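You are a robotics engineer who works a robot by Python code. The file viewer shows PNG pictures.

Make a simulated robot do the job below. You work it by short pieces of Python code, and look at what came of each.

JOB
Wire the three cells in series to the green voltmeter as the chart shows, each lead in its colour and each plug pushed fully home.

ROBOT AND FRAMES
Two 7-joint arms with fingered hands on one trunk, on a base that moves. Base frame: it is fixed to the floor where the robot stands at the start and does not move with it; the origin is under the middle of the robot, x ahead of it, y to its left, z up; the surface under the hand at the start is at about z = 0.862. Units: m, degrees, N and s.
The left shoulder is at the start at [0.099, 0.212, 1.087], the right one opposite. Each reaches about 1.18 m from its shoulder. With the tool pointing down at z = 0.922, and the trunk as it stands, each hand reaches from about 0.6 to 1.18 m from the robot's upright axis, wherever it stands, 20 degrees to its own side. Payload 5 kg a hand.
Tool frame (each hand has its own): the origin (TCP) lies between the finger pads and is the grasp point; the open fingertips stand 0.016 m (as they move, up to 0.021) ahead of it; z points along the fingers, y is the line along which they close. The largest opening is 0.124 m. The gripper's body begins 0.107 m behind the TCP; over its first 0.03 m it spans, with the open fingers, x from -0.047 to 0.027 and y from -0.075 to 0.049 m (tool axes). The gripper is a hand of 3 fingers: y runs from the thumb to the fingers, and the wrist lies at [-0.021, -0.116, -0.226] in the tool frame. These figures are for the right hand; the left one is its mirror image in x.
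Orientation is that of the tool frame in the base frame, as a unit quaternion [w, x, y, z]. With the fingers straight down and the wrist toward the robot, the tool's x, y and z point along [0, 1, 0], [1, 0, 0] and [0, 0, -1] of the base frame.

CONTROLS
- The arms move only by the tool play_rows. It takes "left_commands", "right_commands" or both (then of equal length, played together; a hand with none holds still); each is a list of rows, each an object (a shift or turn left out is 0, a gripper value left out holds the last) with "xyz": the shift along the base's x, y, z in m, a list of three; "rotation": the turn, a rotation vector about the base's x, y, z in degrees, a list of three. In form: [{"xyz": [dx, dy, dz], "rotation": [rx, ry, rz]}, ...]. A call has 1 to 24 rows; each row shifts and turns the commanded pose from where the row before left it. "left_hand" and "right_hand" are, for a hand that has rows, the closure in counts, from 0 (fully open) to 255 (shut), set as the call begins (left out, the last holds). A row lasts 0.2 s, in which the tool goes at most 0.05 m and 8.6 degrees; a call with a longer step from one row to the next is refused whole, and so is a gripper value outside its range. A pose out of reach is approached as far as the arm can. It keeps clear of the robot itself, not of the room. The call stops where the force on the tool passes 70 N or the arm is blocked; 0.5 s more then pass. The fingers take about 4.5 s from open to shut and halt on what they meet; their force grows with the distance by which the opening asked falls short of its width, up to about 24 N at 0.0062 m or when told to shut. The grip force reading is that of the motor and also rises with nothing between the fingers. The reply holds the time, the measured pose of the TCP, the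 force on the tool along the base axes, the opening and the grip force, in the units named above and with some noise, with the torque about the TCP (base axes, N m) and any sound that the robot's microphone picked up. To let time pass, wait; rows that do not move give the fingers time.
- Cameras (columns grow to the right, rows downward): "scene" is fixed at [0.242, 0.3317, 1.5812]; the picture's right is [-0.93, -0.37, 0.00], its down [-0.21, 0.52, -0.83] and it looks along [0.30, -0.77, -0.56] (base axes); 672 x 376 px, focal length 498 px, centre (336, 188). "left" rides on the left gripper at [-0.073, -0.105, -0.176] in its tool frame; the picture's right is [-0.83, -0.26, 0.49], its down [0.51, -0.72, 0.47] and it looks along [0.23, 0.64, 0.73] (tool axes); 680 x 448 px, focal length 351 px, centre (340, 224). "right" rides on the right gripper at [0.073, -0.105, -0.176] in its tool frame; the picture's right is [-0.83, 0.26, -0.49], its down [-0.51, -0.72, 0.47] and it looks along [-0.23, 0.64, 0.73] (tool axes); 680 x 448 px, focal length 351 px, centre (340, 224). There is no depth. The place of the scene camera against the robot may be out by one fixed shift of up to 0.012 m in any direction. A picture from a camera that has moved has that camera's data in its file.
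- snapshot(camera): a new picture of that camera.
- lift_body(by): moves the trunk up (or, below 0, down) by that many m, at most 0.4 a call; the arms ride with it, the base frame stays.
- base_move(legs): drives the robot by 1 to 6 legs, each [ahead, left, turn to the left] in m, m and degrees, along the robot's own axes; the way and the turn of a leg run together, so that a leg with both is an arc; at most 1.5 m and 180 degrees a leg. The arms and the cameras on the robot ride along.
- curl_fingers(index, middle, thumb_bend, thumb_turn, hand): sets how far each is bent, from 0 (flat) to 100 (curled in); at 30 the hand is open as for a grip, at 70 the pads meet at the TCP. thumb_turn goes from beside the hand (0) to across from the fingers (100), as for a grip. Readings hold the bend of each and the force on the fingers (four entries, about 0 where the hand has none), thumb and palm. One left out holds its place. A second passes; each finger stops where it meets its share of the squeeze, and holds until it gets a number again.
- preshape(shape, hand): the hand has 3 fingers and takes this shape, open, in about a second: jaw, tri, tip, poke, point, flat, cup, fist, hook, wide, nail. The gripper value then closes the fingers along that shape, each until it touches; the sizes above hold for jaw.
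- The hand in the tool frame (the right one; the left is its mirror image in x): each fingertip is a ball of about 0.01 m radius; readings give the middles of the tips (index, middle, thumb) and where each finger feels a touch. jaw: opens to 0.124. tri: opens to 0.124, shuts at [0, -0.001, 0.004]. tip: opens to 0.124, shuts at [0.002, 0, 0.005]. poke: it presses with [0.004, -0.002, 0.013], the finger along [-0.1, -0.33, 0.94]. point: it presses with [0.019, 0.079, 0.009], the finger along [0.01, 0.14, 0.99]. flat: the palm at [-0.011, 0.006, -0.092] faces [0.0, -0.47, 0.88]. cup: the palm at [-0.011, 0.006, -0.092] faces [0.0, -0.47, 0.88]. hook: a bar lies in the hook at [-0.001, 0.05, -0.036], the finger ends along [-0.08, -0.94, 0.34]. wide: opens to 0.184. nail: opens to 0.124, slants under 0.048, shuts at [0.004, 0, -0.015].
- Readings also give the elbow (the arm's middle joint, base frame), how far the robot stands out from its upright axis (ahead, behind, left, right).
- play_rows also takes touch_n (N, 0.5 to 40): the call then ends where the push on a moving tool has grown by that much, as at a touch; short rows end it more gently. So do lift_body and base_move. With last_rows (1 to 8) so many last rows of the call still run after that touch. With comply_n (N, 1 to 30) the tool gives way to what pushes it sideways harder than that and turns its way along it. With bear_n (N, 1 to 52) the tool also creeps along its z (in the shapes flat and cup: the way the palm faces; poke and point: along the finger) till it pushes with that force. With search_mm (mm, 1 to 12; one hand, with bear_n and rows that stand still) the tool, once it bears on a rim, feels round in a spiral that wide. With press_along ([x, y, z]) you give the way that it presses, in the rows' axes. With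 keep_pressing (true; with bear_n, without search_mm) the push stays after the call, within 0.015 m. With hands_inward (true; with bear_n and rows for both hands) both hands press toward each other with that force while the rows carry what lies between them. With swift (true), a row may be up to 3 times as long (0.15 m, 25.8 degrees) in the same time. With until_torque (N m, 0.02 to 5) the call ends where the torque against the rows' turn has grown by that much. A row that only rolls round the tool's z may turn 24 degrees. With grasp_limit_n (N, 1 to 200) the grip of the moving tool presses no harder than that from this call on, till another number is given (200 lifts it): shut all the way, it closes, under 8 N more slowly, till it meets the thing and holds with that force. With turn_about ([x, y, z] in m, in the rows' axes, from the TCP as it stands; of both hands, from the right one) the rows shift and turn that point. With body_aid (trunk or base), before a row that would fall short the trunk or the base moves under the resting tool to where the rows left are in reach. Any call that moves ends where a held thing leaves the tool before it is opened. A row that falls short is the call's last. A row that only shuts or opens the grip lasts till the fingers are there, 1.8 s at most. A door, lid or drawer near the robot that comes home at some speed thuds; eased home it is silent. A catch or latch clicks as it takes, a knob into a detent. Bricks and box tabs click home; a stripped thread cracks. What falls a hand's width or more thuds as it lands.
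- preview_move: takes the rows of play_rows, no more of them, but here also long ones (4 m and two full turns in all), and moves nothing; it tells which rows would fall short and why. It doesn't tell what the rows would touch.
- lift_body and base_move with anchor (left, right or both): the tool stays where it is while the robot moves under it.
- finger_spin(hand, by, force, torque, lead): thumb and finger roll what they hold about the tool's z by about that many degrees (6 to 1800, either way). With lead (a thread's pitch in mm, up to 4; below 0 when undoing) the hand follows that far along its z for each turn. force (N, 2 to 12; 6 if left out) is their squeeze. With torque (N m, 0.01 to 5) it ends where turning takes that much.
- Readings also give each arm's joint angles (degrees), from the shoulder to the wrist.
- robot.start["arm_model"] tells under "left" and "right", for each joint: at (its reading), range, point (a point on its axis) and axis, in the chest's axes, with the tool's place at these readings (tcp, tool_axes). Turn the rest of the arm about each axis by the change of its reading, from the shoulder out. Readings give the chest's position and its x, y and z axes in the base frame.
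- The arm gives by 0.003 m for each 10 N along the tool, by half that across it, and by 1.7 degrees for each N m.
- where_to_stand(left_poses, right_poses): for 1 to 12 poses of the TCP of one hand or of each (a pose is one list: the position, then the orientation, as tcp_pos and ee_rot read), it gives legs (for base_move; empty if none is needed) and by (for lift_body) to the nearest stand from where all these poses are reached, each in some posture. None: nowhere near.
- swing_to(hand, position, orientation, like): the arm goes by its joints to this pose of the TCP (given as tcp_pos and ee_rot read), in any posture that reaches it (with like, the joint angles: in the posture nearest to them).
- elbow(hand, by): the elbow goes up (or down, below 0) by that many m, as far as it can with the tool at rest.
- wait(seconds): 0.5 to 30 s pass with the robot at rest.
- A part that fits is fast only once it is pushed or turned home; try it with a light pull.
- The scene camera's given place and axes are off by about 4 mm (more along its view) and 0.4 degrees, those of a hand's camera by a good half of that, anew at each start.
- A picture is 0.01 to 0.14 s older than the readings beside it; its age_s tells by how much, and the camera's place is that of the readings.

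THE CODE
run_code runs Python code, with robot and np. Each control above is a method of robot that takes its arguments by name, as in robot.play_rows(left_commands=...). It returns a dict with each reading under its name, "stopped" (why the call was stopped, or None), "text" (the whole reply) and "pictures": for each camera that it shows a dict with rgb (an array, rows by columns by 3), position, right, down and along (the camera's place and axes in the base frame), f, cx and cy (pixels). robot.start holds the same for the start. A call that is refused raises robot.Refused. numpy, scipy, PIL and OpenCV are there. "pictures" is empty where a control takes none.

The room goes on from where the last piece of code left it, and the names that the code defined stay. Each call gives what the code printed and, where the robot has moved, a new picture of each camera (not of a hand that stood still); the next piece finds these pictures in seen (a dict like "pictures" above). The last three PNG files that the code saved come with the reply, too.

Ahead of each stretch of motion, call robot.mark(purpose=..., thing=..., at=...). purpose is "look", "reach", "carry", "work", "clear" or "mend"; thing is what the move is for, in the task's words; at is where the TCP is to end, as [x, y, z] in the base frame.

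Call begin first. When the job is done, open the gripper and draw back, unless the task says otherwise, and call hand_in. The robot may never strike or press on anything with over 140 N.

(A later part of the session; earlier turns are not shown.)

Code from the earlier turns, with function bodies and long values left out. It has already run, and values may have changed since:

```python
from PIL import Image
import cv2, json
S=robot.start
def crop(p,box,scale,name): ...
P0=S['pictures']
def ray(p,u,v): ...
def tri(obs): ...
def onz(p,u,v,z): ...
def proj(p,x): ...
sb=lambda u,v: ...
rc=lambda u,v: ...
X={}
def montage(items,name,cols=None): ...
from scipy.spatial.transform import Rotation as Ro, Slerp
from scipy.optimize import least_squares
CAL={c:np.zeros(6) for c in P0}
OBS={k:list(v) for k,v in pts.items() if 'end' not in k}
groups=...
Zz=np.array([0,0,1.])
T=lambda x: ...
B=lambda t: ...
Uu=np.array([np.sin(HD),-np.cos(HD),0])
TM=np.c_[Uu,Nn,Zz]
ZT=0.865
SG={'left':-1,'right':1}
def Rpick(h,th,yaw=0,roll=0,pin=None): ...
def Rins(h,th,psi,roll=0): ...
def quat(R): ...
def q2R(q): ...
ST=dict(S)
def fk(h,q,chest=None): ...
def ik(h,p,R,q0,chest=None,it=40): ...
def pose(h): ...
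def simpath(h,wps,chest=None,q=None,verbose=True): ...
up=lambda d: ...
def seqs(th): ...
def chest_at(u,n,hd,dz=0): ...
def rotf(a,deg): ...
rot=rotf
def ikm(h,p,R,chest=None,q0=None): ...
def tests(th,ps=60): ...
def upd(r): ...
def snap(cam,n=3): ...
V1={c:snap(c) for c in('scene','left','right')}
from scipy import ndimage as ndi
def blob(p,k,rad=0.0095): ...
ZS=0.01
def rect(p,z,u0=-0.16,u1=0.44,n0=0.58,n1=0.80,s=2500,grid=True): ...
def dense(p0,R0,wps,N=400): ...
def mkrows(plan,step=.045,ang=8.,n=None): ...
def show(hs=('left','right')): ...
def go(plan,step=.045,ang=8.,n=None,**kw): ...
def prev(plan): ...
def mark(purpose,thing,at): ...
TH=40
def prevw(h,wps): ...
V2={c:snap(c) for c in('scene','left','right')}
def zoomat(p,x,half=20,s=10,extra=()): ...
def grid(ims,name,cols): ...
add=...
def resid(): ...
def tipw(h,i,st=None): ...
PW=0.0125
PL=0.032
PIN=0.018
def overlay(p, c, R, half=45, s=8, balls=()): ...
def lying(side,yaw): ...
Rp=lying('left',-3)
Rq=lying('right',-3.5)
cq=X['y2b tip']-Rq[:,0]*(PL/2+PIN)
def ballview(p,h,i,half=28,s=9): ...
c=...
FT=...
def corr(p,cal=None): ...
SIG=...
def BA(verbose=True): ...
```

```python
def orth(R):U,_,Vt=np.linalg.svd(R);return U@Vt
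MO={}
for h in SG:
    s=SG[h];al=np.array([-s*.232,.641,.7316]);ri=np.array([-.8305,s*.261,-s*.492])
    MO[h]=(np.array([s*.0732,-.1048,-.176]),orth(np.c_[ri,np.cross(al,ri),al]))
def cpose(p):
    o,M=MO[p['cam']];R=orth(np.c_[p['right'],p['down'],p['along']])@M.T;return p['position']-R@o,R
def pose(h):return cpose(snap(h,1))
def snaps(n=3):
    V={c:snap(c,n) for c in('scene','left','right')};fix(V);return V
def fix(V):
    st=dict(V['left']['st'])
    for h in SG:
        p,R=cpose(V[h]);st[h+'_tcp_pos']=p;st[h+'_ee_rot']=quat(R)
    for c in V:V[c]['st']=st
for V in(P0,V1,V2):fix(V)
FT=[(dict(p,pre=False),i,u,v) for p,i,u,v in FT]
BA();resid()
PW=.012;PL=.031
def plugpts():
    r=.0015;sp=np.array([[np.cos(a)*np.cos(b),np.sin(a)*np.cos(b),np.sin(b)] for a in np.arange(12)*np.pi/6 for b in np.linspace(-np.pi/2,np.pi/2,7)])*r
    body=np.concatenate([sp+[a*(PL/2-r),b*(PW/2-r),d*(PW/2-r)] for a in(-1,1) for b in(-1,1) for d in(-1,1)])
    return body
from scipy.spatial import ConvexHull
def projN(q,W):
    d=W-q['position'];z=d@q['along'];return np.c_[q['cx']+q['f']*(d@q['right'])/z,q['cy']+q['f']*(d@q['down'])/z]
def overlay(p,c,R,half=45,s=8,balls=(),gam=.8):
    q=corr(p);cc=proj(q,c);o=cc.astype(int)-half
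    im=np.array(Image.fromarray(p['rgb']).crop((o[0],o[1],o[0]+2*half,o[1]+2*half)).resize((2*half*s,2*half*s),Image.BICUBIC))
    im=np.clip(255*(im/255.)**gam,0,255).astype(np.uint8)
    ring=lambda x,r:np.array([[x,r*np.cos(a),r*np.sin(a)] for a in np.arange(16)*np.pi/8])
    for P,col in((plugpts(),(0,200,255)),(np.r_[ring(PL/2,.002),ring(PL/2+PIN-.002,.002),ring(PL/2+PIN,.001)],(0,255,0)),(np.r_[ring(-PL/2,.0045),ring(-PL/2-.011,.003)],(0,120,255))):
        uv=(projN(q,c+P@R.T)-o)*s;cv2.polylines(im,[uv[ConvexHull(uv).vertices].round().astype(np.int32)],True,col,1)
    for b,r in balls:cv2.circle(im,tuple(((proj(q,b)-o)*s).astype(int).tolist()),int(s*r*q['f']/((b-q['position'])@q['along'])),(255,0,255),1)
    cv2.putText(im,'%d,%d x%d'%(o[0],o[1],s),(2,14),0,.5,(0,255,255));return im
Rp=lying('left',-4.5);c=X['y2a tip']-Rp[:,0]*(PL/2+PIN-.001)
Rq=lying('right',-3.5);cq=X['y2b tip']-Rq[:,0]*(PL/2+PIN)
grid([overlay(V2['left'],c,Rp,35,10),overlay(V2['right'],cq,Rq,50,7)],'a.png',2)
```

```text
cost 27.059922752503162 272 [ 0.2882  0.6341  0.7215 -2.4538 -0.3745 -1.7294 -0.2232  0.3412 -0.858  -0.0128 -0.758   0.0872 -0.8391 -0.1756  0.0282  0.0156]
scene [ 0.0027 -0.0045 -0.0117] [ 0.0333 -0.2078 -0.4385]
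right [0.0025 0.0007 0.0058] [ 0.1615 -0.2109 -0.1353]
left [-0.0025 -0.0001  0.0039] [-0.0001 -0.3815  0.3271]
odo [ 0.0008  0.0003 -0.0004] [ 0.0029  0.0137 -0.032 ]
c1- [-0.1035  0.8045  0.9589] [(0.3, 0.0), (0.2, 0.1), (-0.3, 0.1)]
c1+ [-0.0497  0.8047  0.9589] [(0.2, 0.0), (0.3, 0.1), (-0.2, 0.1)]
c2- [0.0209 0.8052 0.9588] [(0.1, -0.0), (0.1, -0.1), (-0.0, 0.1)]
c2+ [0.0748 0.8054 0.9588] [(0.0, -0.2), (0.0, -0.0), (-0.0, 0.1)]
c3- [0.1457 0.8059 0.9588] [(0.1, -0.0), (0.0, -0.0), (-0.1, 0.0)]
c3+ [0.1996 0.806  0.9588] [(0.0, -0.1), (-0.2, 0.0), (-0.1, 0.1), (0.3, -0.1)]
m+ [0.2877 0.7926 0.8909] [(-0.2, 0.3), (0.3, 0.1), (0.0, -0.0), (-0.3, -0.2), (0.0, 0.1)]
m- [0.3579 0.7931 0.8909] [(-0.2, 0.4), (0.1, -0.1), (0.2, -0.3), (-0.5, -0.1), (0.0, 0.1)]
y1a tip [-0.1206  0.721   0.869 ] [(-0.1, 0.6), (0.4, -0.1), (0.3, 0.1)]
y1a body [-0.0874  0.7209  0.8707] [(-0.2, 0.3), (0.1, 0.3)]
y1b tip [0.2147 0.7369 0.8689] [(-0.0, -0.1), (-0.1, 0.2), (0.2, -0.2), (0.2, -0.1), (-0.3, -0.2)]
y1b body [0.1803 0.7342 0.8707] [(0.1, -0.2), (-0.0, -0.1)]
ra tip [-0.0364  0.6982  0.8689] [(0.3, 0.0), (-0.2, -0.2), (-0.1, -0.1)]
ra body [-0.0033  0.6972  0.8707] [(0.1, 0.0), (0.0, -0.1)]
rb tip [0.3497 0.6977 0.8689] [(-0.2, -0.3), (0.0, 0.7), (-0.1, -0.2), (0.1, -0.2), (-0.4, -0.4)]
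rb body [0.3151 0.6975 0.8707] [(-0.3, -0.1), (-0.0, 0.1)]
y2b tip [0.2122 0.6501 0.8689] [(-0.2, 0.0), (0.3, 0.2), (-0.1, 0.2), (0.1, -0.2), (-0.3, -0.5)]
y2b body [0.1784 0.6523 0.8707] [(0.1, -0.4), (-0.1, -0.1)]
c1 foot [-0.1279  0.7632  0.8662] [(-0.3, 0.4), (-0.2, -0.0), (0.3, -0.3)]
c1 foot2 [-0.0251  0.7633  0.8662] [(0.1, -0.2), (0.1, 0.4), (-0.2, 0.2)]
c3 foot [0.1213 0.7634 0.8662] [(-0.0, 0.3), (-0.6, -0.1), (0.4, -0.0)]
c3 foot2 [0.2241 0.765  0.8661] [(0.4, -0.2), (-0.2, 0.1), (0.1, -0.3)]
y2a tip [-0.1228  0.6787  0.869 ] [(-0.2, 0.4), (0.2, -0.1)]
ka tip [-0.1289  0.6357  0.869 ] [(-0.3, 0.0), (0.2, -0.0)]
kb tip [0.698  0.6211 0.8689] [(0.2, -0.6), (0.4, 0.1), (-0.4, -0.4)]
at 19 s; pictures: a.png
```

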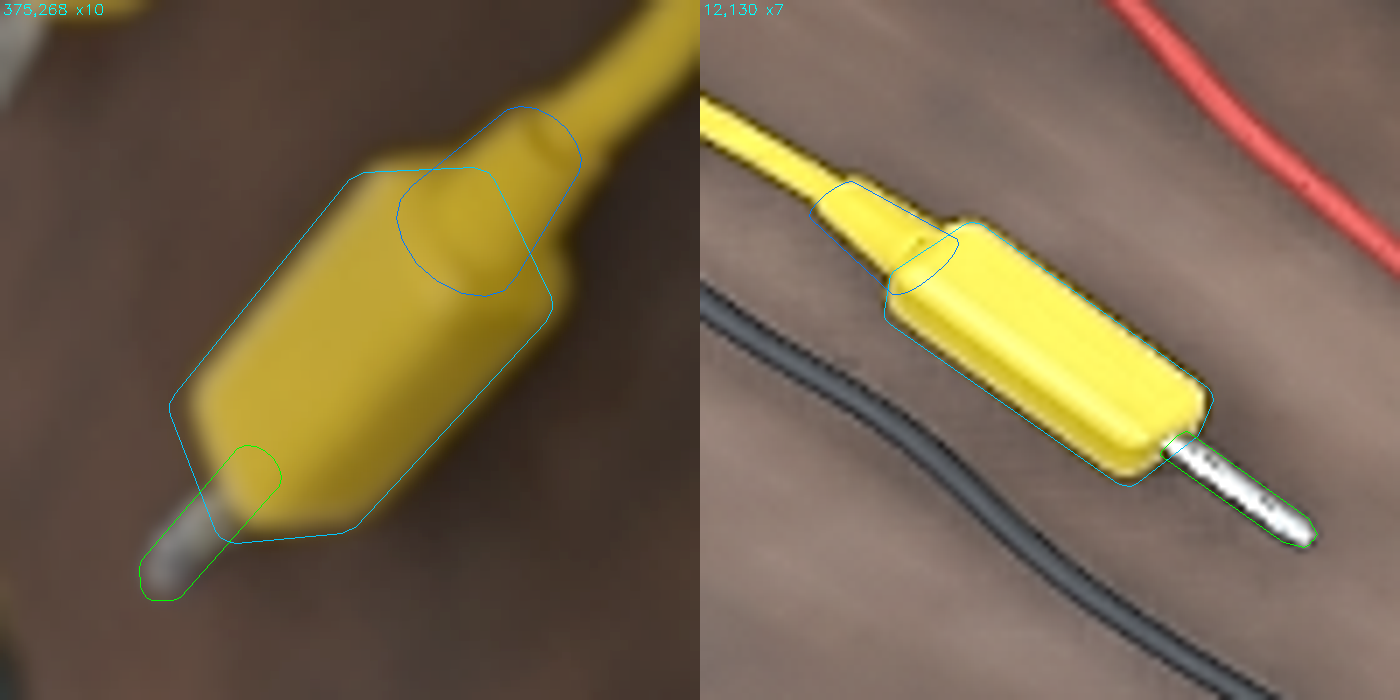

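```python
PL=.030;PIN=.0195;ZT=.8625
PIV={h:np.array([SG[h]*.0015,-.0003,.0047]) for h in SG}
def align(a,b):
    a=a/np.linalg.norm(a);b=b/np.linalg.norm(b);v=np.cross(a,b)
    return np.eye(3) if np.linalg.norm(v)<1e-9 else rot(v,np.degrees(np.arctan2(np.linalg.norm(v),a@b)))
CC={h:align(np.array([0,1.,0]),np.array([SG[h]*.002,.032,.0013])) for h in SG}
def at(h,pinch,R):
    R=R@CC[h].T;return (np.array(pinch)-R@PIV[h],R)
Rp=lying('left',-4.5);c=X['y2a tip']-Rp[:,0]*(PL/2+PIN)
g=c-Rp[:,0]*.003;g[2]=ZT+.0095;print(T(c),T(g))
Rg=Rpick('left',TH,-4.5)
mark('reach','left plug of the front yellow lead',at('left',g,Rg)[0])
go({'left':[at('left',g+up(.018),Rg),at('left',g-up(.003),Rg)]},step=.006,touch_n=2)
V3=snaps()
print([T(tipw('left',i,V3['left']['st'])) for i in(0,2)])
grid([overlay(V3['left'],c,Rp,70,7,[(tipw('left',i,V3['left']['st']),.009) for i in(0,2)])],'a.png',1)
```

```text
[-0.0884  0.676   0.869 ] [-0.0855  0.6758  0.872 ]
t 21.7 stopped: stopped in row 12 (left hand): the force on the tool changed by as much as was asked; the commanded pose now lies on the row's line, as far along as the tool got
left tcp [-0.0827  0.6754  0.8781] F [-0.9 -0.4  0.2] w 0.0271 gf 0.0 [0.1, 0.0, 0.1, 0.0, 0.3, 0.0] 
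  tips [[-0.0019, 0.0216, 0.0054], [0.0126, -0.0044, -0.0558], [-0.0005, -0.0222, 0.0036]] q [126.6, 27.8, -94.2, 99.8, 35.6, -97.6, 48.8] elbow [-0.35  0.33  1.09]
["left joints allow a turn about the tool's z of: [180.0, -110.0]", "stopped in row 12 (left hand): the force on the tool changed by as much as was asked; the commanded pose now lies on the row's line, as far along as the tool got"]
left 12 rows; off [ 0.0007 -0.0008  0.0062] [-0.3  0.2 -0. ]
[array([-0.0836,  0.6968,  0.8759]), array([-0.086 ,  0.653 ,  0.8753])]
at 22 s; pictures: scene, left, a.png
```

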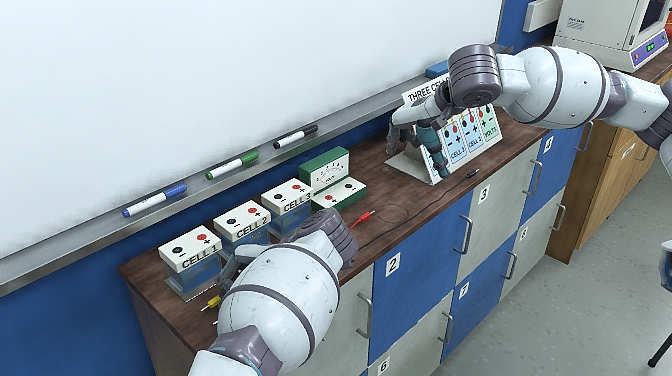

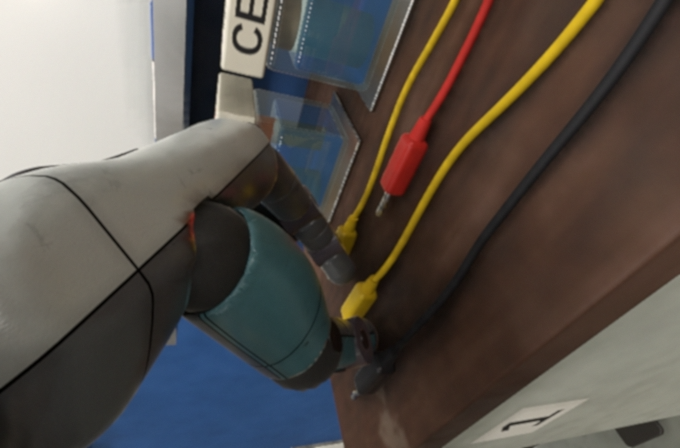

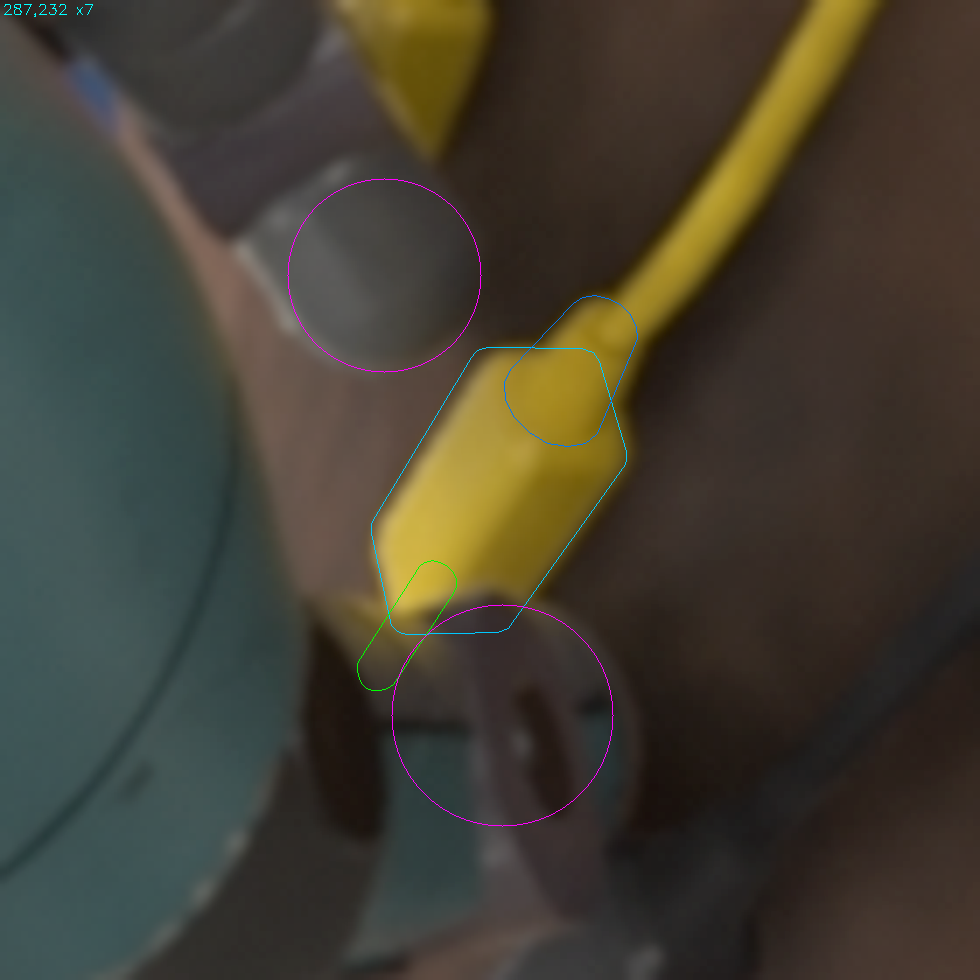

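```python
def pinch(h):p,R=pose(h);return p+R@PIV[h]
def rowsof(d,n,r=(0,0,0),still=0):
    return [{'xyz':[float(v)/n for v in d],'rotation':[float(v)/n for v in r]} for i in range(n)]+[{'xyz':[0,0,0]} for i in range(still)]
upd(robot.play_rows(left_commands=rowsof(B([-.0005,.0008,-.003]),3,Uu*-2.0,3)));show(['left'])
def tips(h):
    p,R=pose(h);return [T(p+R@np.array(ST[h+'_fingertips'][i])) for i in(0,2)]
print(tips('left'))
```

```text
t 23.3 stopped: None
left tcp [-0.0831  0.6765  0.8778] F [-0.1  0.7  5.1] w 0.0275 gf 1.7 [0.5, 0.0, 0.1, 0.1, 4.0, 0.1] 
  tips [[-0.0019, 0.0216, 0.0054], [0.0126, -0.0044, -0.0558], [0.0013, -0.0236, 0.003]] q [126.5, 27.6, -93.8, 98.8, 37.0, -97.3, 47.6] elbow [-0.35  0.33  1.09]
['left_mean force: [-0.06, -0.91, 4.22]', 'left_touch: [[-0.0057, 0.024, 0.0172], -, [-0.0043, -0.0279, 0.0163]]', 'right_mean force: [-0.01, 0.18, 0.28]', "left joints allow a turn about the tool's z of: [170.0, -110.0]"]
[array([-0.0834,  0.6974,  0.8736]), array([-0.0869,  0.6522,  0.8757])]
at 23 s; pictures: scene
```

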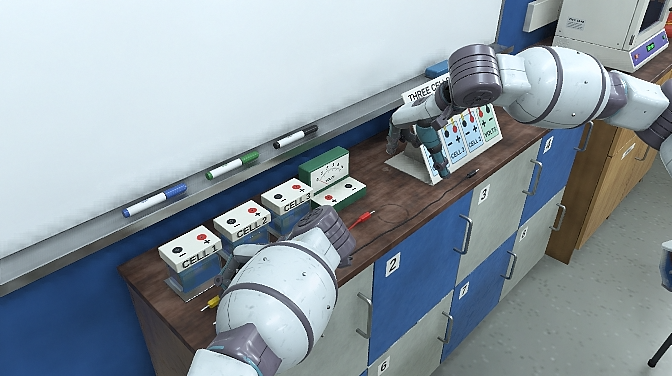

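```python
for i in range(2):
    upd(robot.wait(seconds=.5));print(ST.get('left_touch'),ST['left_fingertips'])
upd(robot.play_rows(left_commands=rowsof([0,0,0],1,still=6),left_hand=255,grasp_limit_n=8));show(['left']);print(tips('left'))
def touches(h):
    p,R=pose(h);t=ST.get(h+'_touch');print(t)
    try:return [T(p+R@np.array(x,float)) for x in t if x is not None and len(x)==3]
    except Exception as e:return e
print(touches('left'))
V4=snaps()
grid([overlay(V4['left'],c,Rp,60,8,[(tipw('left',i,V4['left']['st']),.009) for i in(0,2)],.65)],'a.png',1)
```

```text
[None, None, [-0.0034, -0.0273, 0.0155]] [[-0.0019, 0.0216, 0.0054], [0.0127, -0.0054, -0.0561], [0.0013, -0.0236, 0.003]]
[None, None, [-0.0043, -0.027, 0.0155]] [[-0.0019, 0.0216, 0.0054], [0.0133, -0.0049, -0.0562], [0.0013, -0.0236, 0.003]]
t 27.0 stopped: None
left tcp [-0.0826  0.677   0.8781] F [-0.5  2.1  5.9] w 0.0058 gf 8.2 [12.4, 0.1, 0.0, 0.0, 7.1, 0.0] 
  tips [[-0.0023, 0.0153, 0.0056], [0.0128, -0.0029, -0.0697], [0.0001, -0.0131, 0.003]] q [126.6, 27.4, -93.9, 98.7, 36.8, -97.6, 47.5] elbow [-0.35  0.33  1.09]
['left_mean force: [1.37, -0.62, 5.14]', 'left_touch: [[-0.0038, 0.0119, 0.0111], -, [-0.0011, -0.0043, 0.0041]]', 'right_mean force: [-0.03, -0.06, -0.02]', "left joints allow a turn about the tool's z of: [170.0, -110.0]"]
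[array([-0.0843,  0.6935,  0.8742]), array([-0.086 ,  0.665 ,  0.8766])]
[[-0.0038, 0.0119, 0.0111], None, [-0.0011, -0.0043, 0.0041]]
[array([-0.0869,  0.6905,  0.8689]), array([-0.0853,  0.6739,  0.8753])]
at 27 s; pictures: scene, left, a.png
```

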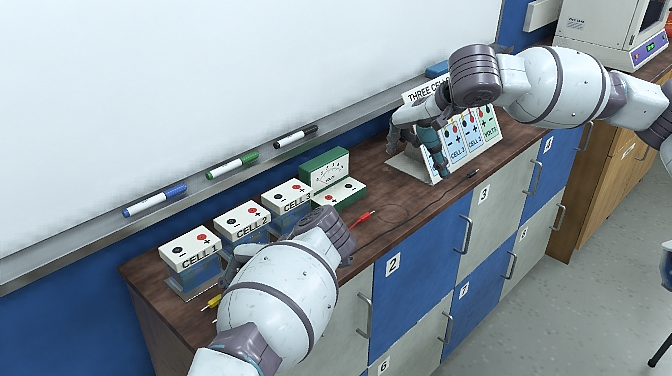

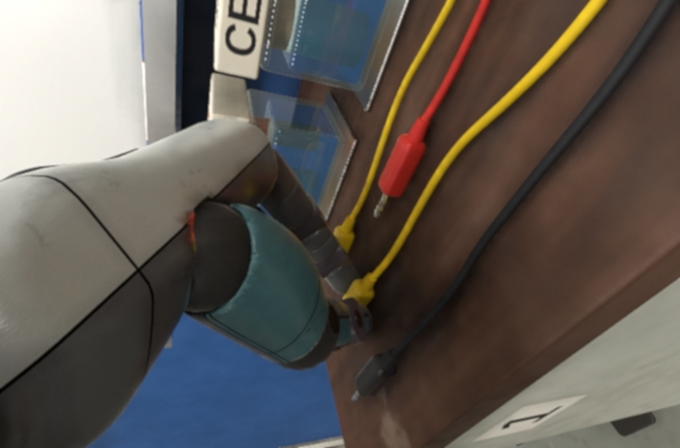

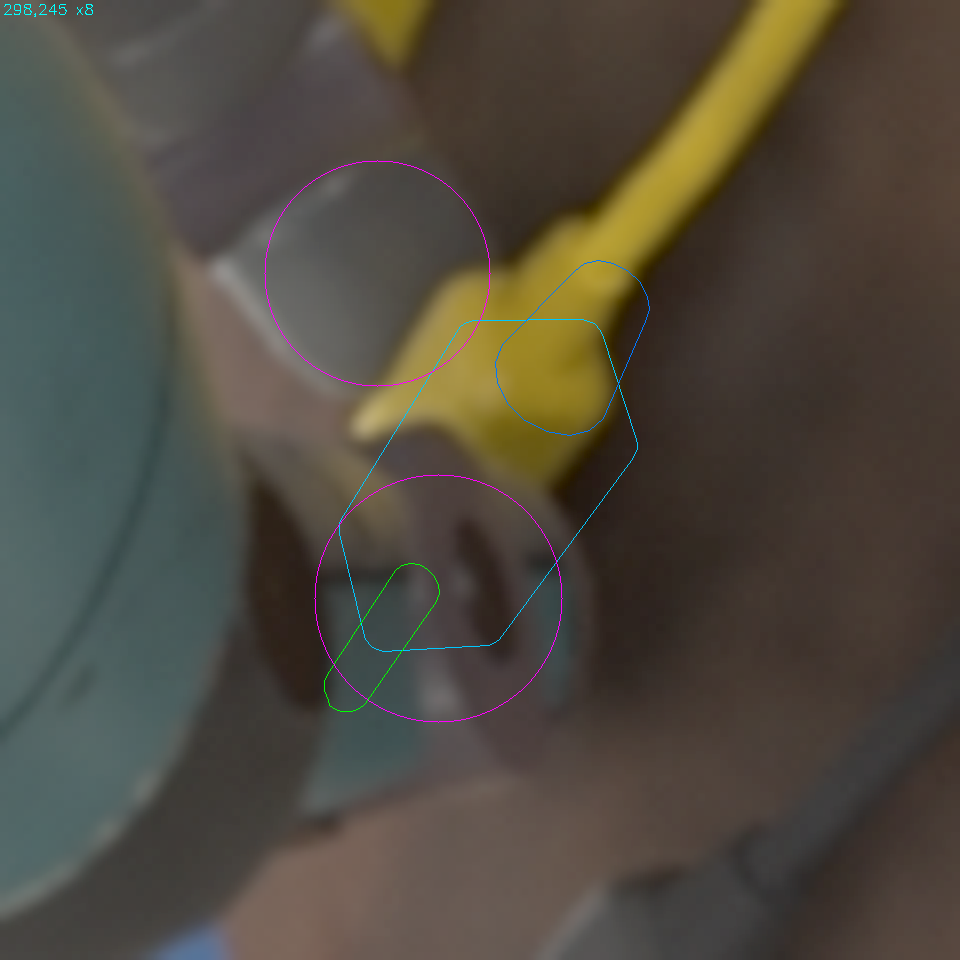

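```python
mark('carry','left plug of the front yellow lead',B([-.085,.69,.92]))
upd(robot.play_rows(left_commands=rowsof(up(.016),4,still=2)));show(['left']);print(tips('left'),touches('left'))
V5=snaps()
def gam(im,g=.6):return np.clip(255*(im/255.)**g,0,255).astype(np.uint8)
montage([(gam(V4['left']['rgb']),(315,250,405,350),8),(gam(V5['left']['rgb']),(315,250,405,350),8)],'a.png')
```

```text
t 28.3 stopped: None
left tcp [-0.0839  0.6734  0.8922] F [-0.6 -0.  -0.2] w 0.0029 gf 3.5 [4.4, 0.1, 0.0, 0.1, 4.2, 0.1] 
  tips [[-0.0029, 0.0144, 0.0066], [0.0134, -0.0048, -0.066], [-0.0002, -0.0143, 0.0045]] q [127.2, 27.5, -93.0, 98.9, 37.7, -98.2, 46.5] elbow [-0.35  0.33  1.09]
['left_mean force: [-0.19, 0.05, -0.03]', 'left_touch: [[-0.0021, 0.0074, 0.0057], -, [-0.0017, -0.0047, 0.005]]', 'right_mean force: [-0.3, 0.61, -0.36]', "left joints allow a turn about the tool's z of: [170.0, -110.0]"]
[[-0.0021, 0.0074, 0.0057], None, [-0.0017, -0.0047, 0.005]]
[array([-0.084 ,  0.6917,  0.8848]), array([-0.0864,  0.663 ,  0.8872])] [array([-0.0845,  0.6847,  0.8858]), array([-0.085 ,  0.6726,  0.8862])]
at 28 s; pictures: scene, left, a.png
```

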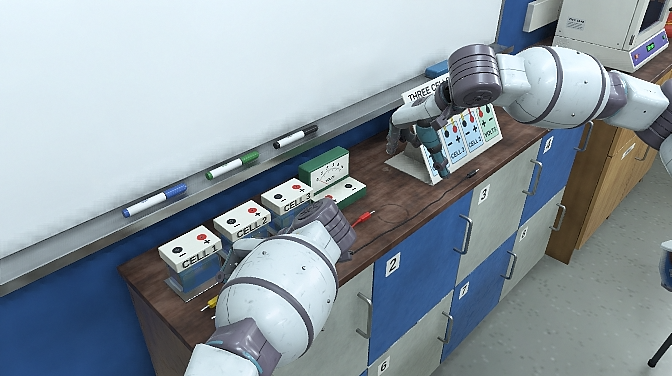

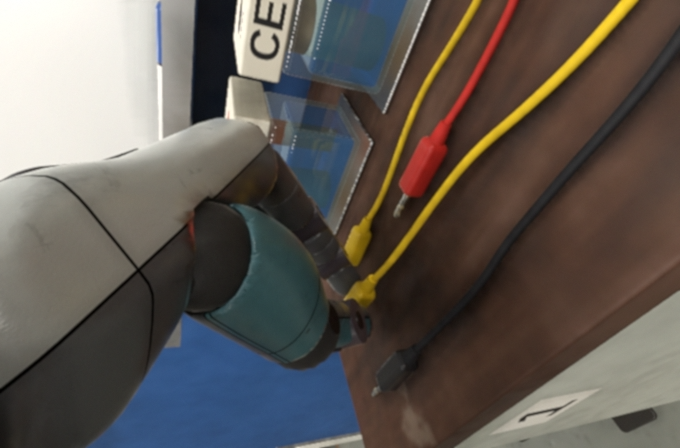

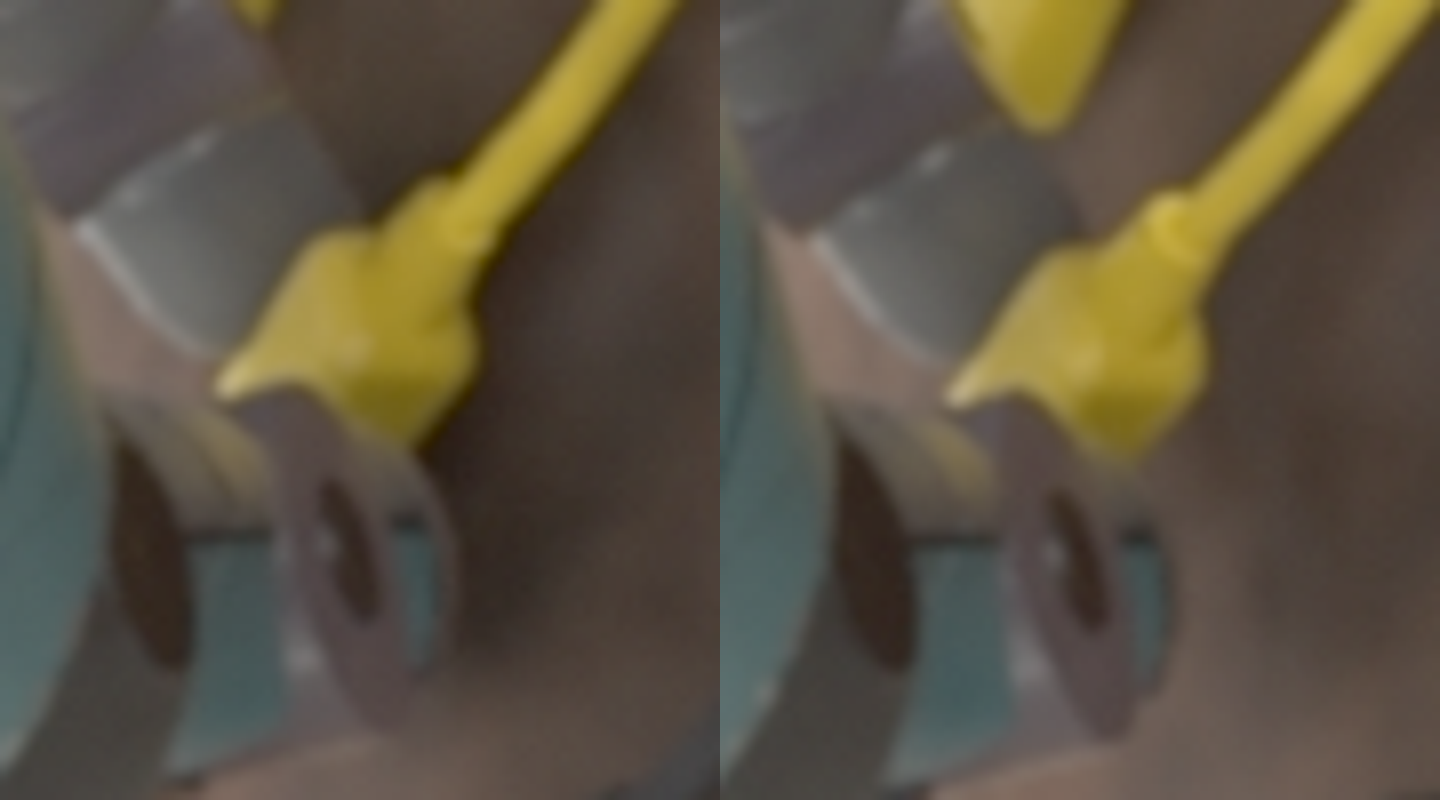

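```python
def chroma(p,col):
    im=p['rgb'].astype(float)
    if col=='y':return (im[...,0]+im[...,1])/2-im[...,2]
    if col=='r':return im[...,0]-(im[...,1]+im[...,2])/2
    return -im.mean(2)
ring=lambda x,r:np.array([[x,r*np.cos(a),r*np.sin(a)] for a in np.arange(16)*np.pi/8])
BODY=plugpts();REL=np.r_[ring(-PL/2,.0045),ring(-PL/2-.011,.003)];CORD=np.r_[ring(-PL/2-.010,.003),ring(-PL/2-.03,.005)];PINP=np.r_[ring(PL/2,.002),ring(PL/2+PIN-.002,.002),ring(PL/2+PIN,.001)]
def hull(q,c,R,P):
    uv=projN(q,c+P@R.T);v=ConvexHull(uv).vertices;return uv[v],P[v]
def inside(poly,x):return cv2.pointPolygonTest(np.array(poly,'f4'),(float(x[0]),float(x[1])),True)
THUMB=np.array([(338,300),(347,297),(354,297),(360,303),(368,305),(380,315),(380,360),(300,360),(300,300)])
def fitplug(views,c0,R0,col,h=None,sp=(.004,.004,.004),sr=(8,8,8),pts=(),reach=(5,4,3,2,2)):
    """pose in the tool frame of h, or in the base frame; priors in plug axes; pts: (picture, x along plug, u, v)"""
    def W(p,c,R):
        if h is None:return c,R
        st=p['st'];Q=q2R(st[h+'_ee_rot']);return st[h+'_tcp_pos']+Q@c,Q@R
    un=lambda x:(c0+R0@x[:3],R0@Ro.from_rotvec(x[3:]).as_matrix())
    x=np.zeros(6);Qs=[corr(p) for p in views];Ch=[chroma(p,col) for p in views];Qp=[corr(t[0]) for t in pts]
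    for rc in reach:
        M=[]
        for p,q,ch in zip(views,Qs,Ch):
            c,R=W(p,*un(x));H=[hull(q,c,R,P) for P in(BODY,REL,CORD,PINP)];occ=list(p.get('occ',[]))
            if p['cam']==h:occ.append(THUMB if h=='left' else THUMB*[-1,1]+[684,-2])
            m=[]
            for k in(0,1):
                uv,P=H[k];uv=np.r_[uv,uv[:1]];P=np.r_[P,P[:1]];L=np.r_[0,np.cumsum(np.linalg.norm(np.diff(uv,axis=0),axis=1))]
                for l in np.arange(0,L[-1],1.5):
                    i=min(np.searchsorted(L,l,'right')-1,len(L)-2);t=(l-L[i])/(L[i+1]-L[i]);a=uv[i]+t*(uv[i+1]-uv[i]);e=(uv[i+1]-uv[i])/(L[i+1]-L[i]);nv=np.array([e[1],-e[0]])
                    if any(inside(H[j][0],a)>-1.5 for j in range(4) if j!=k) or any(inside(o,a)>0 for o in occ):continue
                    ss=np.arange(-rc-1,rc+1.01,.25);w=a+ss[:,None]*nv-.5;v=ndi.map_coordinates(ch,[w[:,1],w[:,0]],order=1)
                    gr=v[:-8]-v[8:];j=gr.argmax()
                    if gr[j]<(18 if col!='k' else 8) or j in(0,len(gr)-1):continue
                    m.append(np.r_[P[i]+t*(P[i+1]-P[i]),a+ss[j+4]*nv,nv])
            M.append(np.array(m).reshape(-1,7))
        def f(x):
            r=[x[:3]/sp,np.degrees(x[3:])/sr]
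            for p,q,m in zip(views,Qs,M):
                c,R=W(p,*un(x));r.append(((projN(q,c+m[:,:3]@R.T)-m[:,3:5])*m[:,5:]).sum(1)/.7)
            for (p,xx,u,v),q in zip(pts,Qp):
                c,R=W(p,*un(x));r+=[(proj(q,c+R[:,0]*xx)-[u,v])/.7]*4
            return np.concatenate(r)
        s=least_squares(f,x,x_scale=[.001]*3+[.03]*3,loss='soft_l1' if rc>2 else 'cauchy');x=s.x
    sd=np.sqrt(np.diag(np.linalg.pinv(s.jac.T@s.jac)))
    print('fit: edges',[len(m) for m in M],'med',np.median(abs(s.fun)).round(2),'d',x[:3],np.degrees(x[3:]).round(1),'sd',sd[:3],np.degrees(sd[3:]).round(1))
    return un(x)
def inhand(h,c,R,st):Q=q2R(st[h+'_ee_rot']);return Q.T@(c-st[h+'_tcp_pos']),Q.T@R
def world(h,G,st):Q=q2R(st[h+'_ee_rot']);return st[h+'_tcp_pos']+Q@G[0],Q@G[1]
c,Rp=fitplug([V2['left'],V3['left'],P0['scene']],c,Rp,'y');print(T(c),T(Rp[:,0]),T(Rp[:,2]))
G0=inhand('left',c,Rp,V4['left']['st']);G0[0][1]=.001
G={}
G['left']=fitplug([V5['left']],*G0,'y','left',sp=(.0015,.001,.004))
def contacts(h):
    for t in ST[h+'_touch']:
        if t:print(' contact in plug frame',G[h][1].T@(np.array(t)-G[h][0]))
    print(' axis in tool',G[h][1][:,0],'centre',G[h][0])
contacts('left')
grid([overlay(V5['left'],*world('left',G['left'],V5['left']['st']),40,9),overlay(V3['left'],c,Rp,40,9)],'a.png',2)
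```

```text
fit: edges [61, 54, 26] med 0.61 d [ 0.0005  0.0002 -0.0009] [-13.    1.3  -0.1] sd [0.0007 0.0003 0.0004] [1.6 0.9 0.7]
[-0.0889  0.6759  0.8681] [-0.9963  0.0826 -0.0218] [-0.0397 -0.2229  0.974 ]
fit: edges [27] med 0.28 d [0.0024 0.0001 0.0004] [-10.4  -3.3  -0.1] sd [0.0024 0.0009 0.0013] [2.9 6.6 3.6]
 contact in plug frame [-0.0056 -0.008   0.0025]
 contact in plug frame [-0.0059  0.003   0.0077]
 axis in tool [0.7849 0.0138 0.6195] centre [-0.0009  0.0009  0.0134]
at 28 s; pictures: a.png
```

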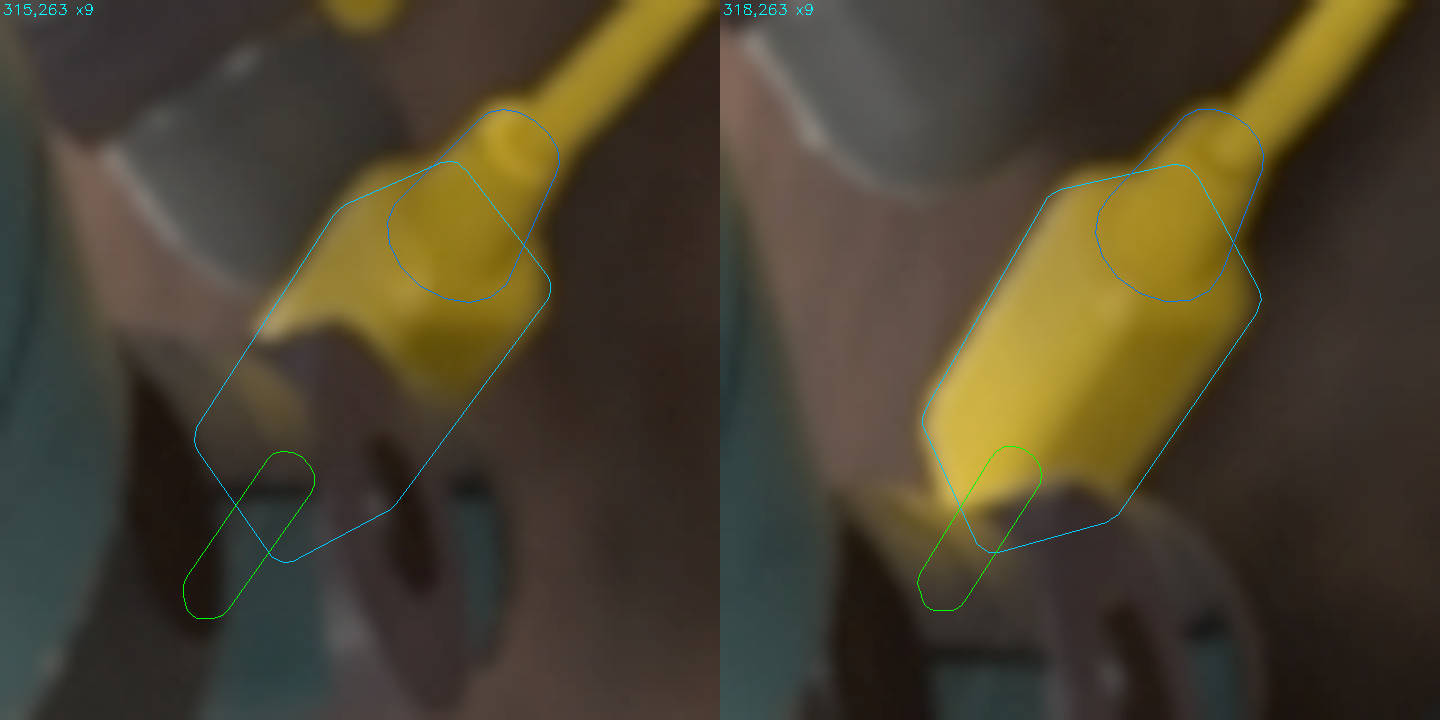

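```python
def plugpts(r=.0025,PW=.012):
    sp=np.array([[np.cos(a)*np.cos(b),np.sin(a)*np.cos(b),np.sin(b)] for a in np.arange(16)*np.pi/8 for b in np.linspace(-np.pi/2,np.pi/2,9)])*r
    return np.concatenate([sp+[a*(PL/2-r),b*(PW/2-r),d*(PW/2-r)] for a in(-1,1) for b in(-1,1) for d in(-1,1)])
for r_ in(.002,.003):
    BODY=plugpts(r_);print(r_)
    c,Rp=fitplug([V2['left'],V3['left'],P0['scene']],B([-.0884,.676,.869]),lying('left',-4.5),'y',sr=(8,.5,5))
    cq,Rq=fitplug([V2['right'],V1['left'],P0['right'],V1['right'],P0['scene']],B([.178,.652,.869]),lying('right',-3.5),'y',sr=(8,.5,5));print(T(c),T(cq),T(Rq[:,0]))
    G0=inhand('left',c,lying('left',-4.5),V4['left']['st']);G0[0][1]=.001
    G['left']=fitplug([V5['left']],*G0,'y','left',sp=(.0007,.001,.004),sr=(6,3,4));contacts('left')
grid([overlay(V5['left'],*world('left',G['left'],V5['left']['st']),35,7),overlay(V3['left'],c,Rp,35,7),overlay(V2['right'],cq,Rq,49,5)],'a.png',3)
```

```text
0.002
fit: edges [60, 54, 26] med 0.39 d [ 0.0003  0.0002 -0.0008] [-7.3 -0.1  0.3] sd [0.0005 0.0003 0.0003] [2.2 0.5 0.5]
fit: edges [77, 41, 38, 31, 16] med 0.36 d [ 0.0003  0.0009 -0.0008] [ 6.2 -0.  -1.2] sd [0.0002 0.0002 0.0004] [1.3 0.5 0.4]
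[-0.0888  0.6758  0.8682] [0.1784 0.6529 0.8682] [ 0.9966 -0.0826 -0.0006]
fit: edges [31] med 0.23 d [ 0.0083 -0.0053 -0.0048] [-1.1 -0.7 -1.5] sd [0.0025 0.0017 0.0015] [3.5 2.6 2.7]
 contact in plug frame [-0.0113 -0.0015  0.0104]
 contact in plug frame [-0.012   0.0106  0.011 ]
 axis in tool [0.7701 0.0497 0.636 ] centre [0.     0.0063 0.0209]
0.003
fit: edges [61, 55, 22] med 0.33 d [-0.0003  0.0006 -0.0002] [ 2.1 -2.7  2.1] sd [0.0005 0.0002 0.0003] [3.1 0.8 0.8]
fit: edges [74, 40, 37, 31, 15] med 0.35 d [ 0.0007  0.0009 -0.0007] [ 0.2 -0.  -1.2] sd [0.0002 0.0002 0.0004] [2.2 0.5 0.4]
[-0.0882  0.6754  0.8688] [0.1788 0.6528 0.8683] [ 0.9966 -0.0827  0.0002]
fit: edges [29] med 0.08 d [-0.      0.0001 -0.0003] [-0.5 -0.1 -2.6] sd [0.0006 0.0006 0.0006] [4.2 2.5 2.5]
 contact in plug frame [-0.0022 -0.0065  0.0052]
 contact in plug frame [-0.0032  0.0056  0.0057]
 axis in tool [0.7621 0.069  0.6438] centre [-0.0033  0.0009  0.0113]
at 28 s; pictures: a.png
```

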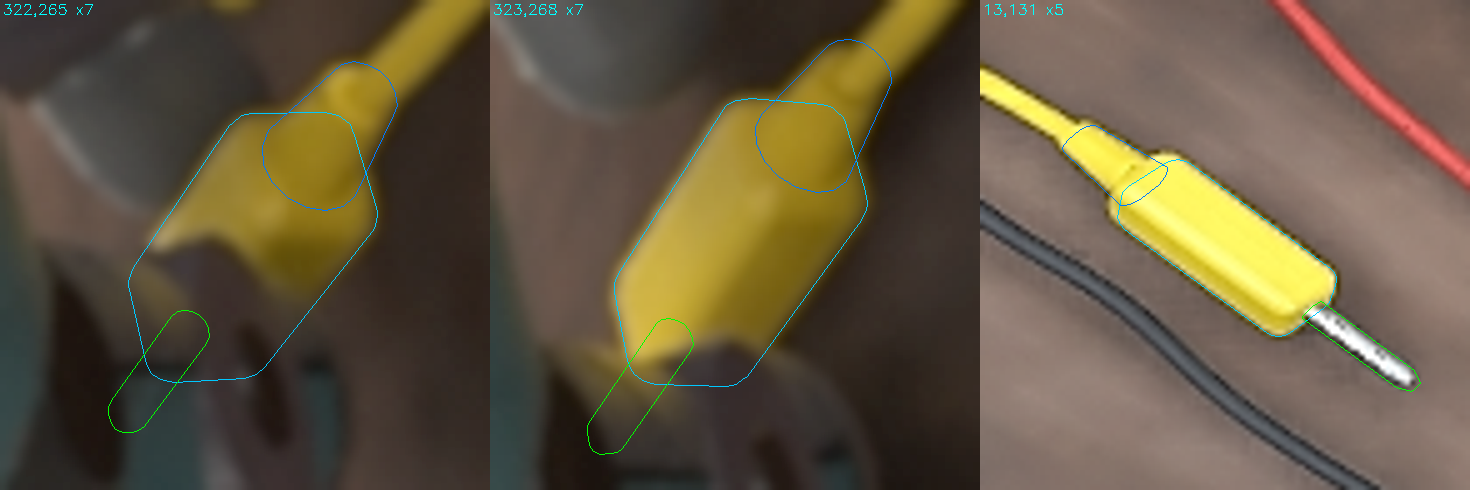

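```python
upd(robot.play_rows(left_commands=rowsof([0,0,0],1,still=4),left_hand=255,grasp_limit_n=20));show(['left'])
V6=snaps()
G['left']=fitplug([V6['left']],*G['left'],'y','left',sp=(.0007,.002,.003),sr=(8,3,4));contacts('left')
grid([overlay(V5['left'],*world('left',G['left'],V5['left']['st']),40,9),overlay(V6['left'],*world('left',G['left'],V6['left']['st']),40,9)],'a.png',2)
```

```text
t 29.4 stopped: None
left tcp [-0.0838  0.6736  0.8922] F [ 0.1 -0.2  1. ] w 0.0055 gf 9.3 [9.7, 0.0, 0.0, 0.0, 9.6, 0.0] 
  tips [[-0.0029, 0.0144, 0.0066], [0.0129, -0.003, -0.0717], [0.0001, -0.013, 0.0031]] q [127.2, 27.5, -93.0, 98.9, 37.7, -98.2, 46.5] elbow [-0.35  0.33  1.09]
['left_mean force: [-0.28, -0.08, -0.19]', 'left_touch: [[-0.0017, 0.0072, 0.0049], -, [-0.0016, -0.0055, 0.0044]]', 'right_mean force: [0.21, -0.21, -0.01]', "left joints allow a turn about the tool's z of: [170.0, -110.0]"]
fit: edges [32] med 0.33 d [-0.     -0.0011 -0.0001] [ 1.5  0.9 -0.6] sd [0.0007 0.0007 0.0007] [4.6 2.5 2.7]
 contact in plug frame [-0.0024 -0.005   0.0063]
 contact in plug frame [-0.0037  0.0076  0.006 ]
 axis in tool [0.7507 0.0787 0.656 ] centre [-0.0035  0.002   0.0113]
at 29 s; pictures: scene, a.png
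```

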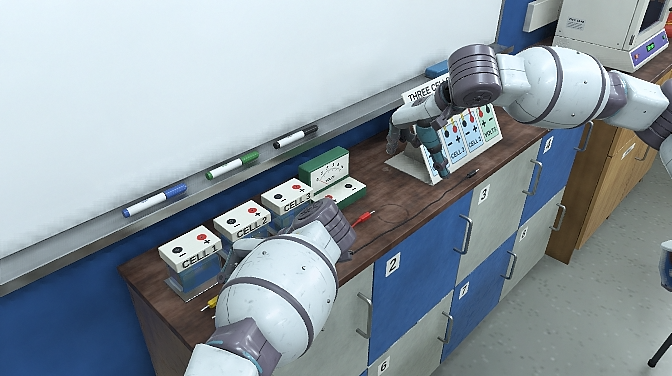

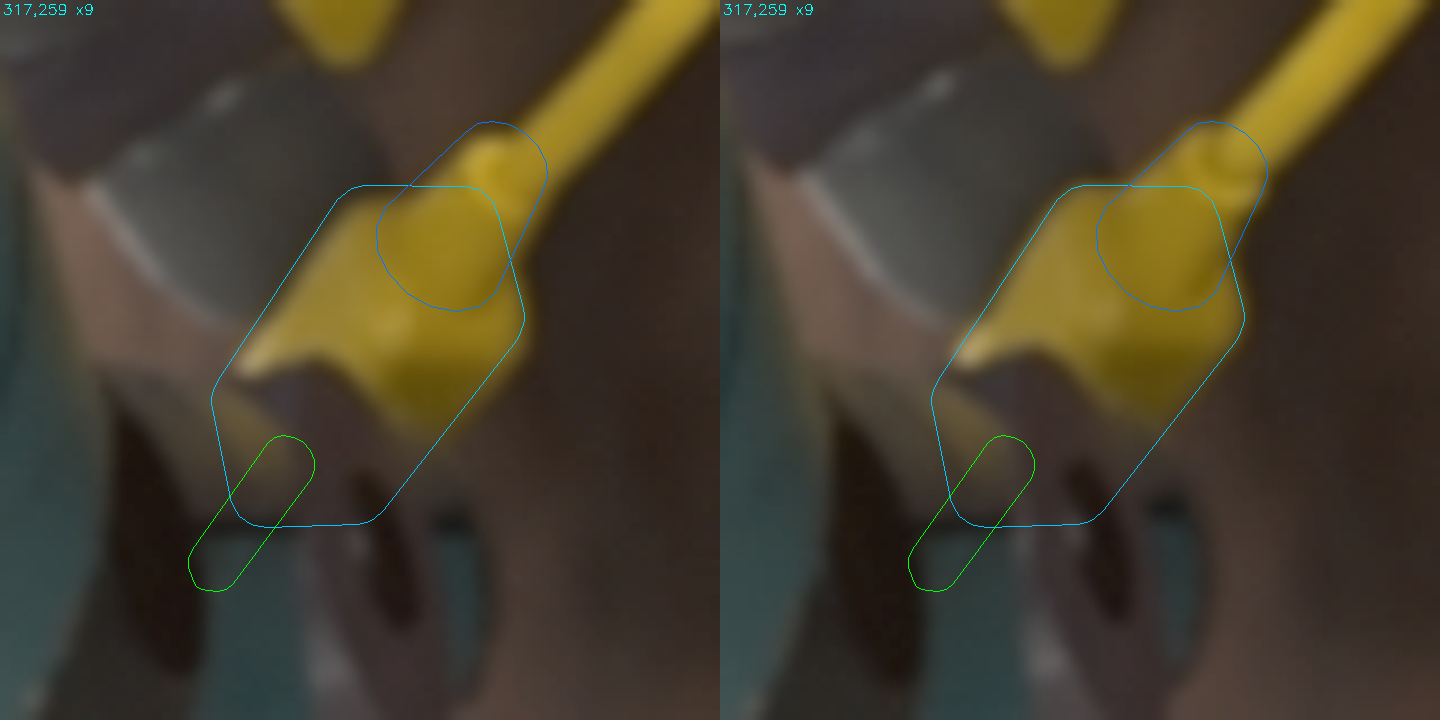

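```python
def handspheres(h):
    s=SG[h];L=[]
    def seg(a,b,r0,r1,nm,n=4):
        for t in np.linspace(0,1,n):L.append((np.array(a)*(1-t)+np.array(b)*t,r0*(1-t)+r1*t,nm))
    seg((.002,.021,.006),(.006,.033,-.022),.009,.010,'idx');seg((.006,.033,-.022),(.01,.043,-.055),.010,.011,'idx');seg((.01,.043,-.055),(.016,.033,-.10),.011,.014,'idx')
    seg((-.013,-.004,-.062),(-.013,.014,-.04),.009,.010,'mid');seg((-.013,.014,-.04),(-.013,.048,-.054),.010,.011,'mid');seg((-.013,.048,-.054),(-.018,.033,-.10),.011,.016,'mid')
    seg((0,-.022,.004),(0,-.034,-.023),.0105,.011,'th');seg((0,-.034,-.023),(0,-.04,-.058),.011,.014,'th');seg((0,-.04,-.07),(0,-.036,-.115),.02,.02,'th')
    for x in(.008,-.022):seg((x,.025,-.108),(x-.008,-.05,-.16),.019,.024,'palm',6)
    seg((-.021,-.075,-.175),(-.021,-.116,-.226),.036,.055,'wrist',3)
    seg((.02,-.09,-.19),(.075,-.11,-.182),.012,.022,'cam',3)
    return np.array([l[0] for l in L])*[s,1,1],np.array([l[1] for l in L]),[l[2] for l in L]
HS={h:handspheres(h) for h in SG}
BOX={'table':((-.172,.596,0),(1.5,.96,ZT)),'wall':((-1,.955,0),(2,1.2,2)),'tray':((-1,.875,.985),(1.4,.96,1.02)),'meter':((.253,.761,ZT),(.393,.86,.891)),'dial':((.253,.821,ZT),(.393,.86,.967)),'chart':((.555,.665,ZT),(.93,.84,1.12))}
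for i,u in enumerate((-.0766,.0479,.1727)):BOX['lid%d'%(i+1)]=((u-.05,.772,.938),(u+.05,.838,.959));BOX['jar%d'%(i+1)]=((u-.046,.776,ZT),(u+.046,.834,.94))
def clear(cfg):
    """cfg: hand -> (p,R,q)"""
    Sx={};res=[]
    for h,(p,R,q) in cfg.items():
        P,r,nm=HS[h];P=p+P@R.T;ps=fk(h,q)[2];d=ps[3]-ps[5];d/=np.linalg.norm(d)
        P=np.r_[P,[ps[5]+d*l for l in(.07,.14,.19,.28,.36,.44)]];r=np.r_[r,.05,.075,.075,.05,.055,.065];nm=nm+['fore']*6
        P=P@TM;Sx[h]=(P,r,nm)
        for k,(lo,hi) in BOX.items():
            dd=np.linalg.norm(P-np.clip(P,lo,hi),axis=1)-r
            if k=='table':dd[[0,1,24,25]]=1
            i=dd.argmin();res.append((round(float(dd[i]),3),h[0]+'.'+nm[i],k))
    if len(Sx)==2:
        (A,ra,na),(Bq,rb,nb)=Sx['left'],Sx['right'];dd=np.linalg.norm(A[:,None]-Bq,axis=2)-ra[:,None]-rb;i,j=np.unravel_index(dd.argmin(),dd.shape);res.append((round(float(dd[i,j]),3),'l.'+na[i],'r.'+nb[j]))
    return res
def check(plan,n=16):
    D={h:dense(*pose(h),plan.get(h) or [pose(h)]) for h in SG};q={h:ST[h+'_joint angles'] for h in SG};best={};em=0
    for s in np.linspace(0,1,n+1):
        cfg={}
        for h in SG:
            p,R=D[h][0](s),D[h][1](s).as_matrix();q[h],e=ik(h,p,R,q[h]);em=max(em,e);cfg[h]=(p,R,q[h])
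        for d,a,b in clear(cfg):
            k=(a[0],b if b in BOX else 'r')
            if d<best.get(k,(9,))[0]:best[k]=(d,a,b,round(float(s),2))
    print('ik err %.3f'%em,{h:q[h].round().astype(int).tolist() for h in SG});print(sorted(best.values())[:6],best[('l','r')])
plan={'left':[at('left',B([-.10,.695,.905]),Rpick('left',15,-6)),at('left',B([-.135,.708,.915]),Rpick('left',-15,-6))],'right':[at('right',B([.20,.655,.975]),Rpick('right',35,-5))]}
check(plan);prev(plan)
```

```text
ik err 0.000 {'left': [116, 46, -70, 93, 70, -64, 44], 'right': [142, 32, -100, 102, 54, -107, 64]}
[(0.015, 'l.mid', 'lid1', 0.75), (0.027, 'l.idx', 'jar1', 0.88), (0.027, 'l.idx', 'table', 0.0), (0.051, 'l.idx', 'lid2', 0.06), (0.058, 'l.idx', 'jar2', 0.0), (0.081, 'r.idx', 'lid3', 1.0)] (0.091, 'l.cam', 'r.cam', 0.75)
every row is in reach
left fingertips at the last pose, as now bent (base frame): [[0.716, -0.158, 0.915], [0.714, -0.118, 0.985], [0.693, -0.143, 0.917]]
right fingertips at the last pose, as now bent (base frame): [[0.583, -0.473, 0.98], [0.529, -0.415, 1.033], [0.462, -0.404, 0.973]]
at 29 s; pictures: scene
```

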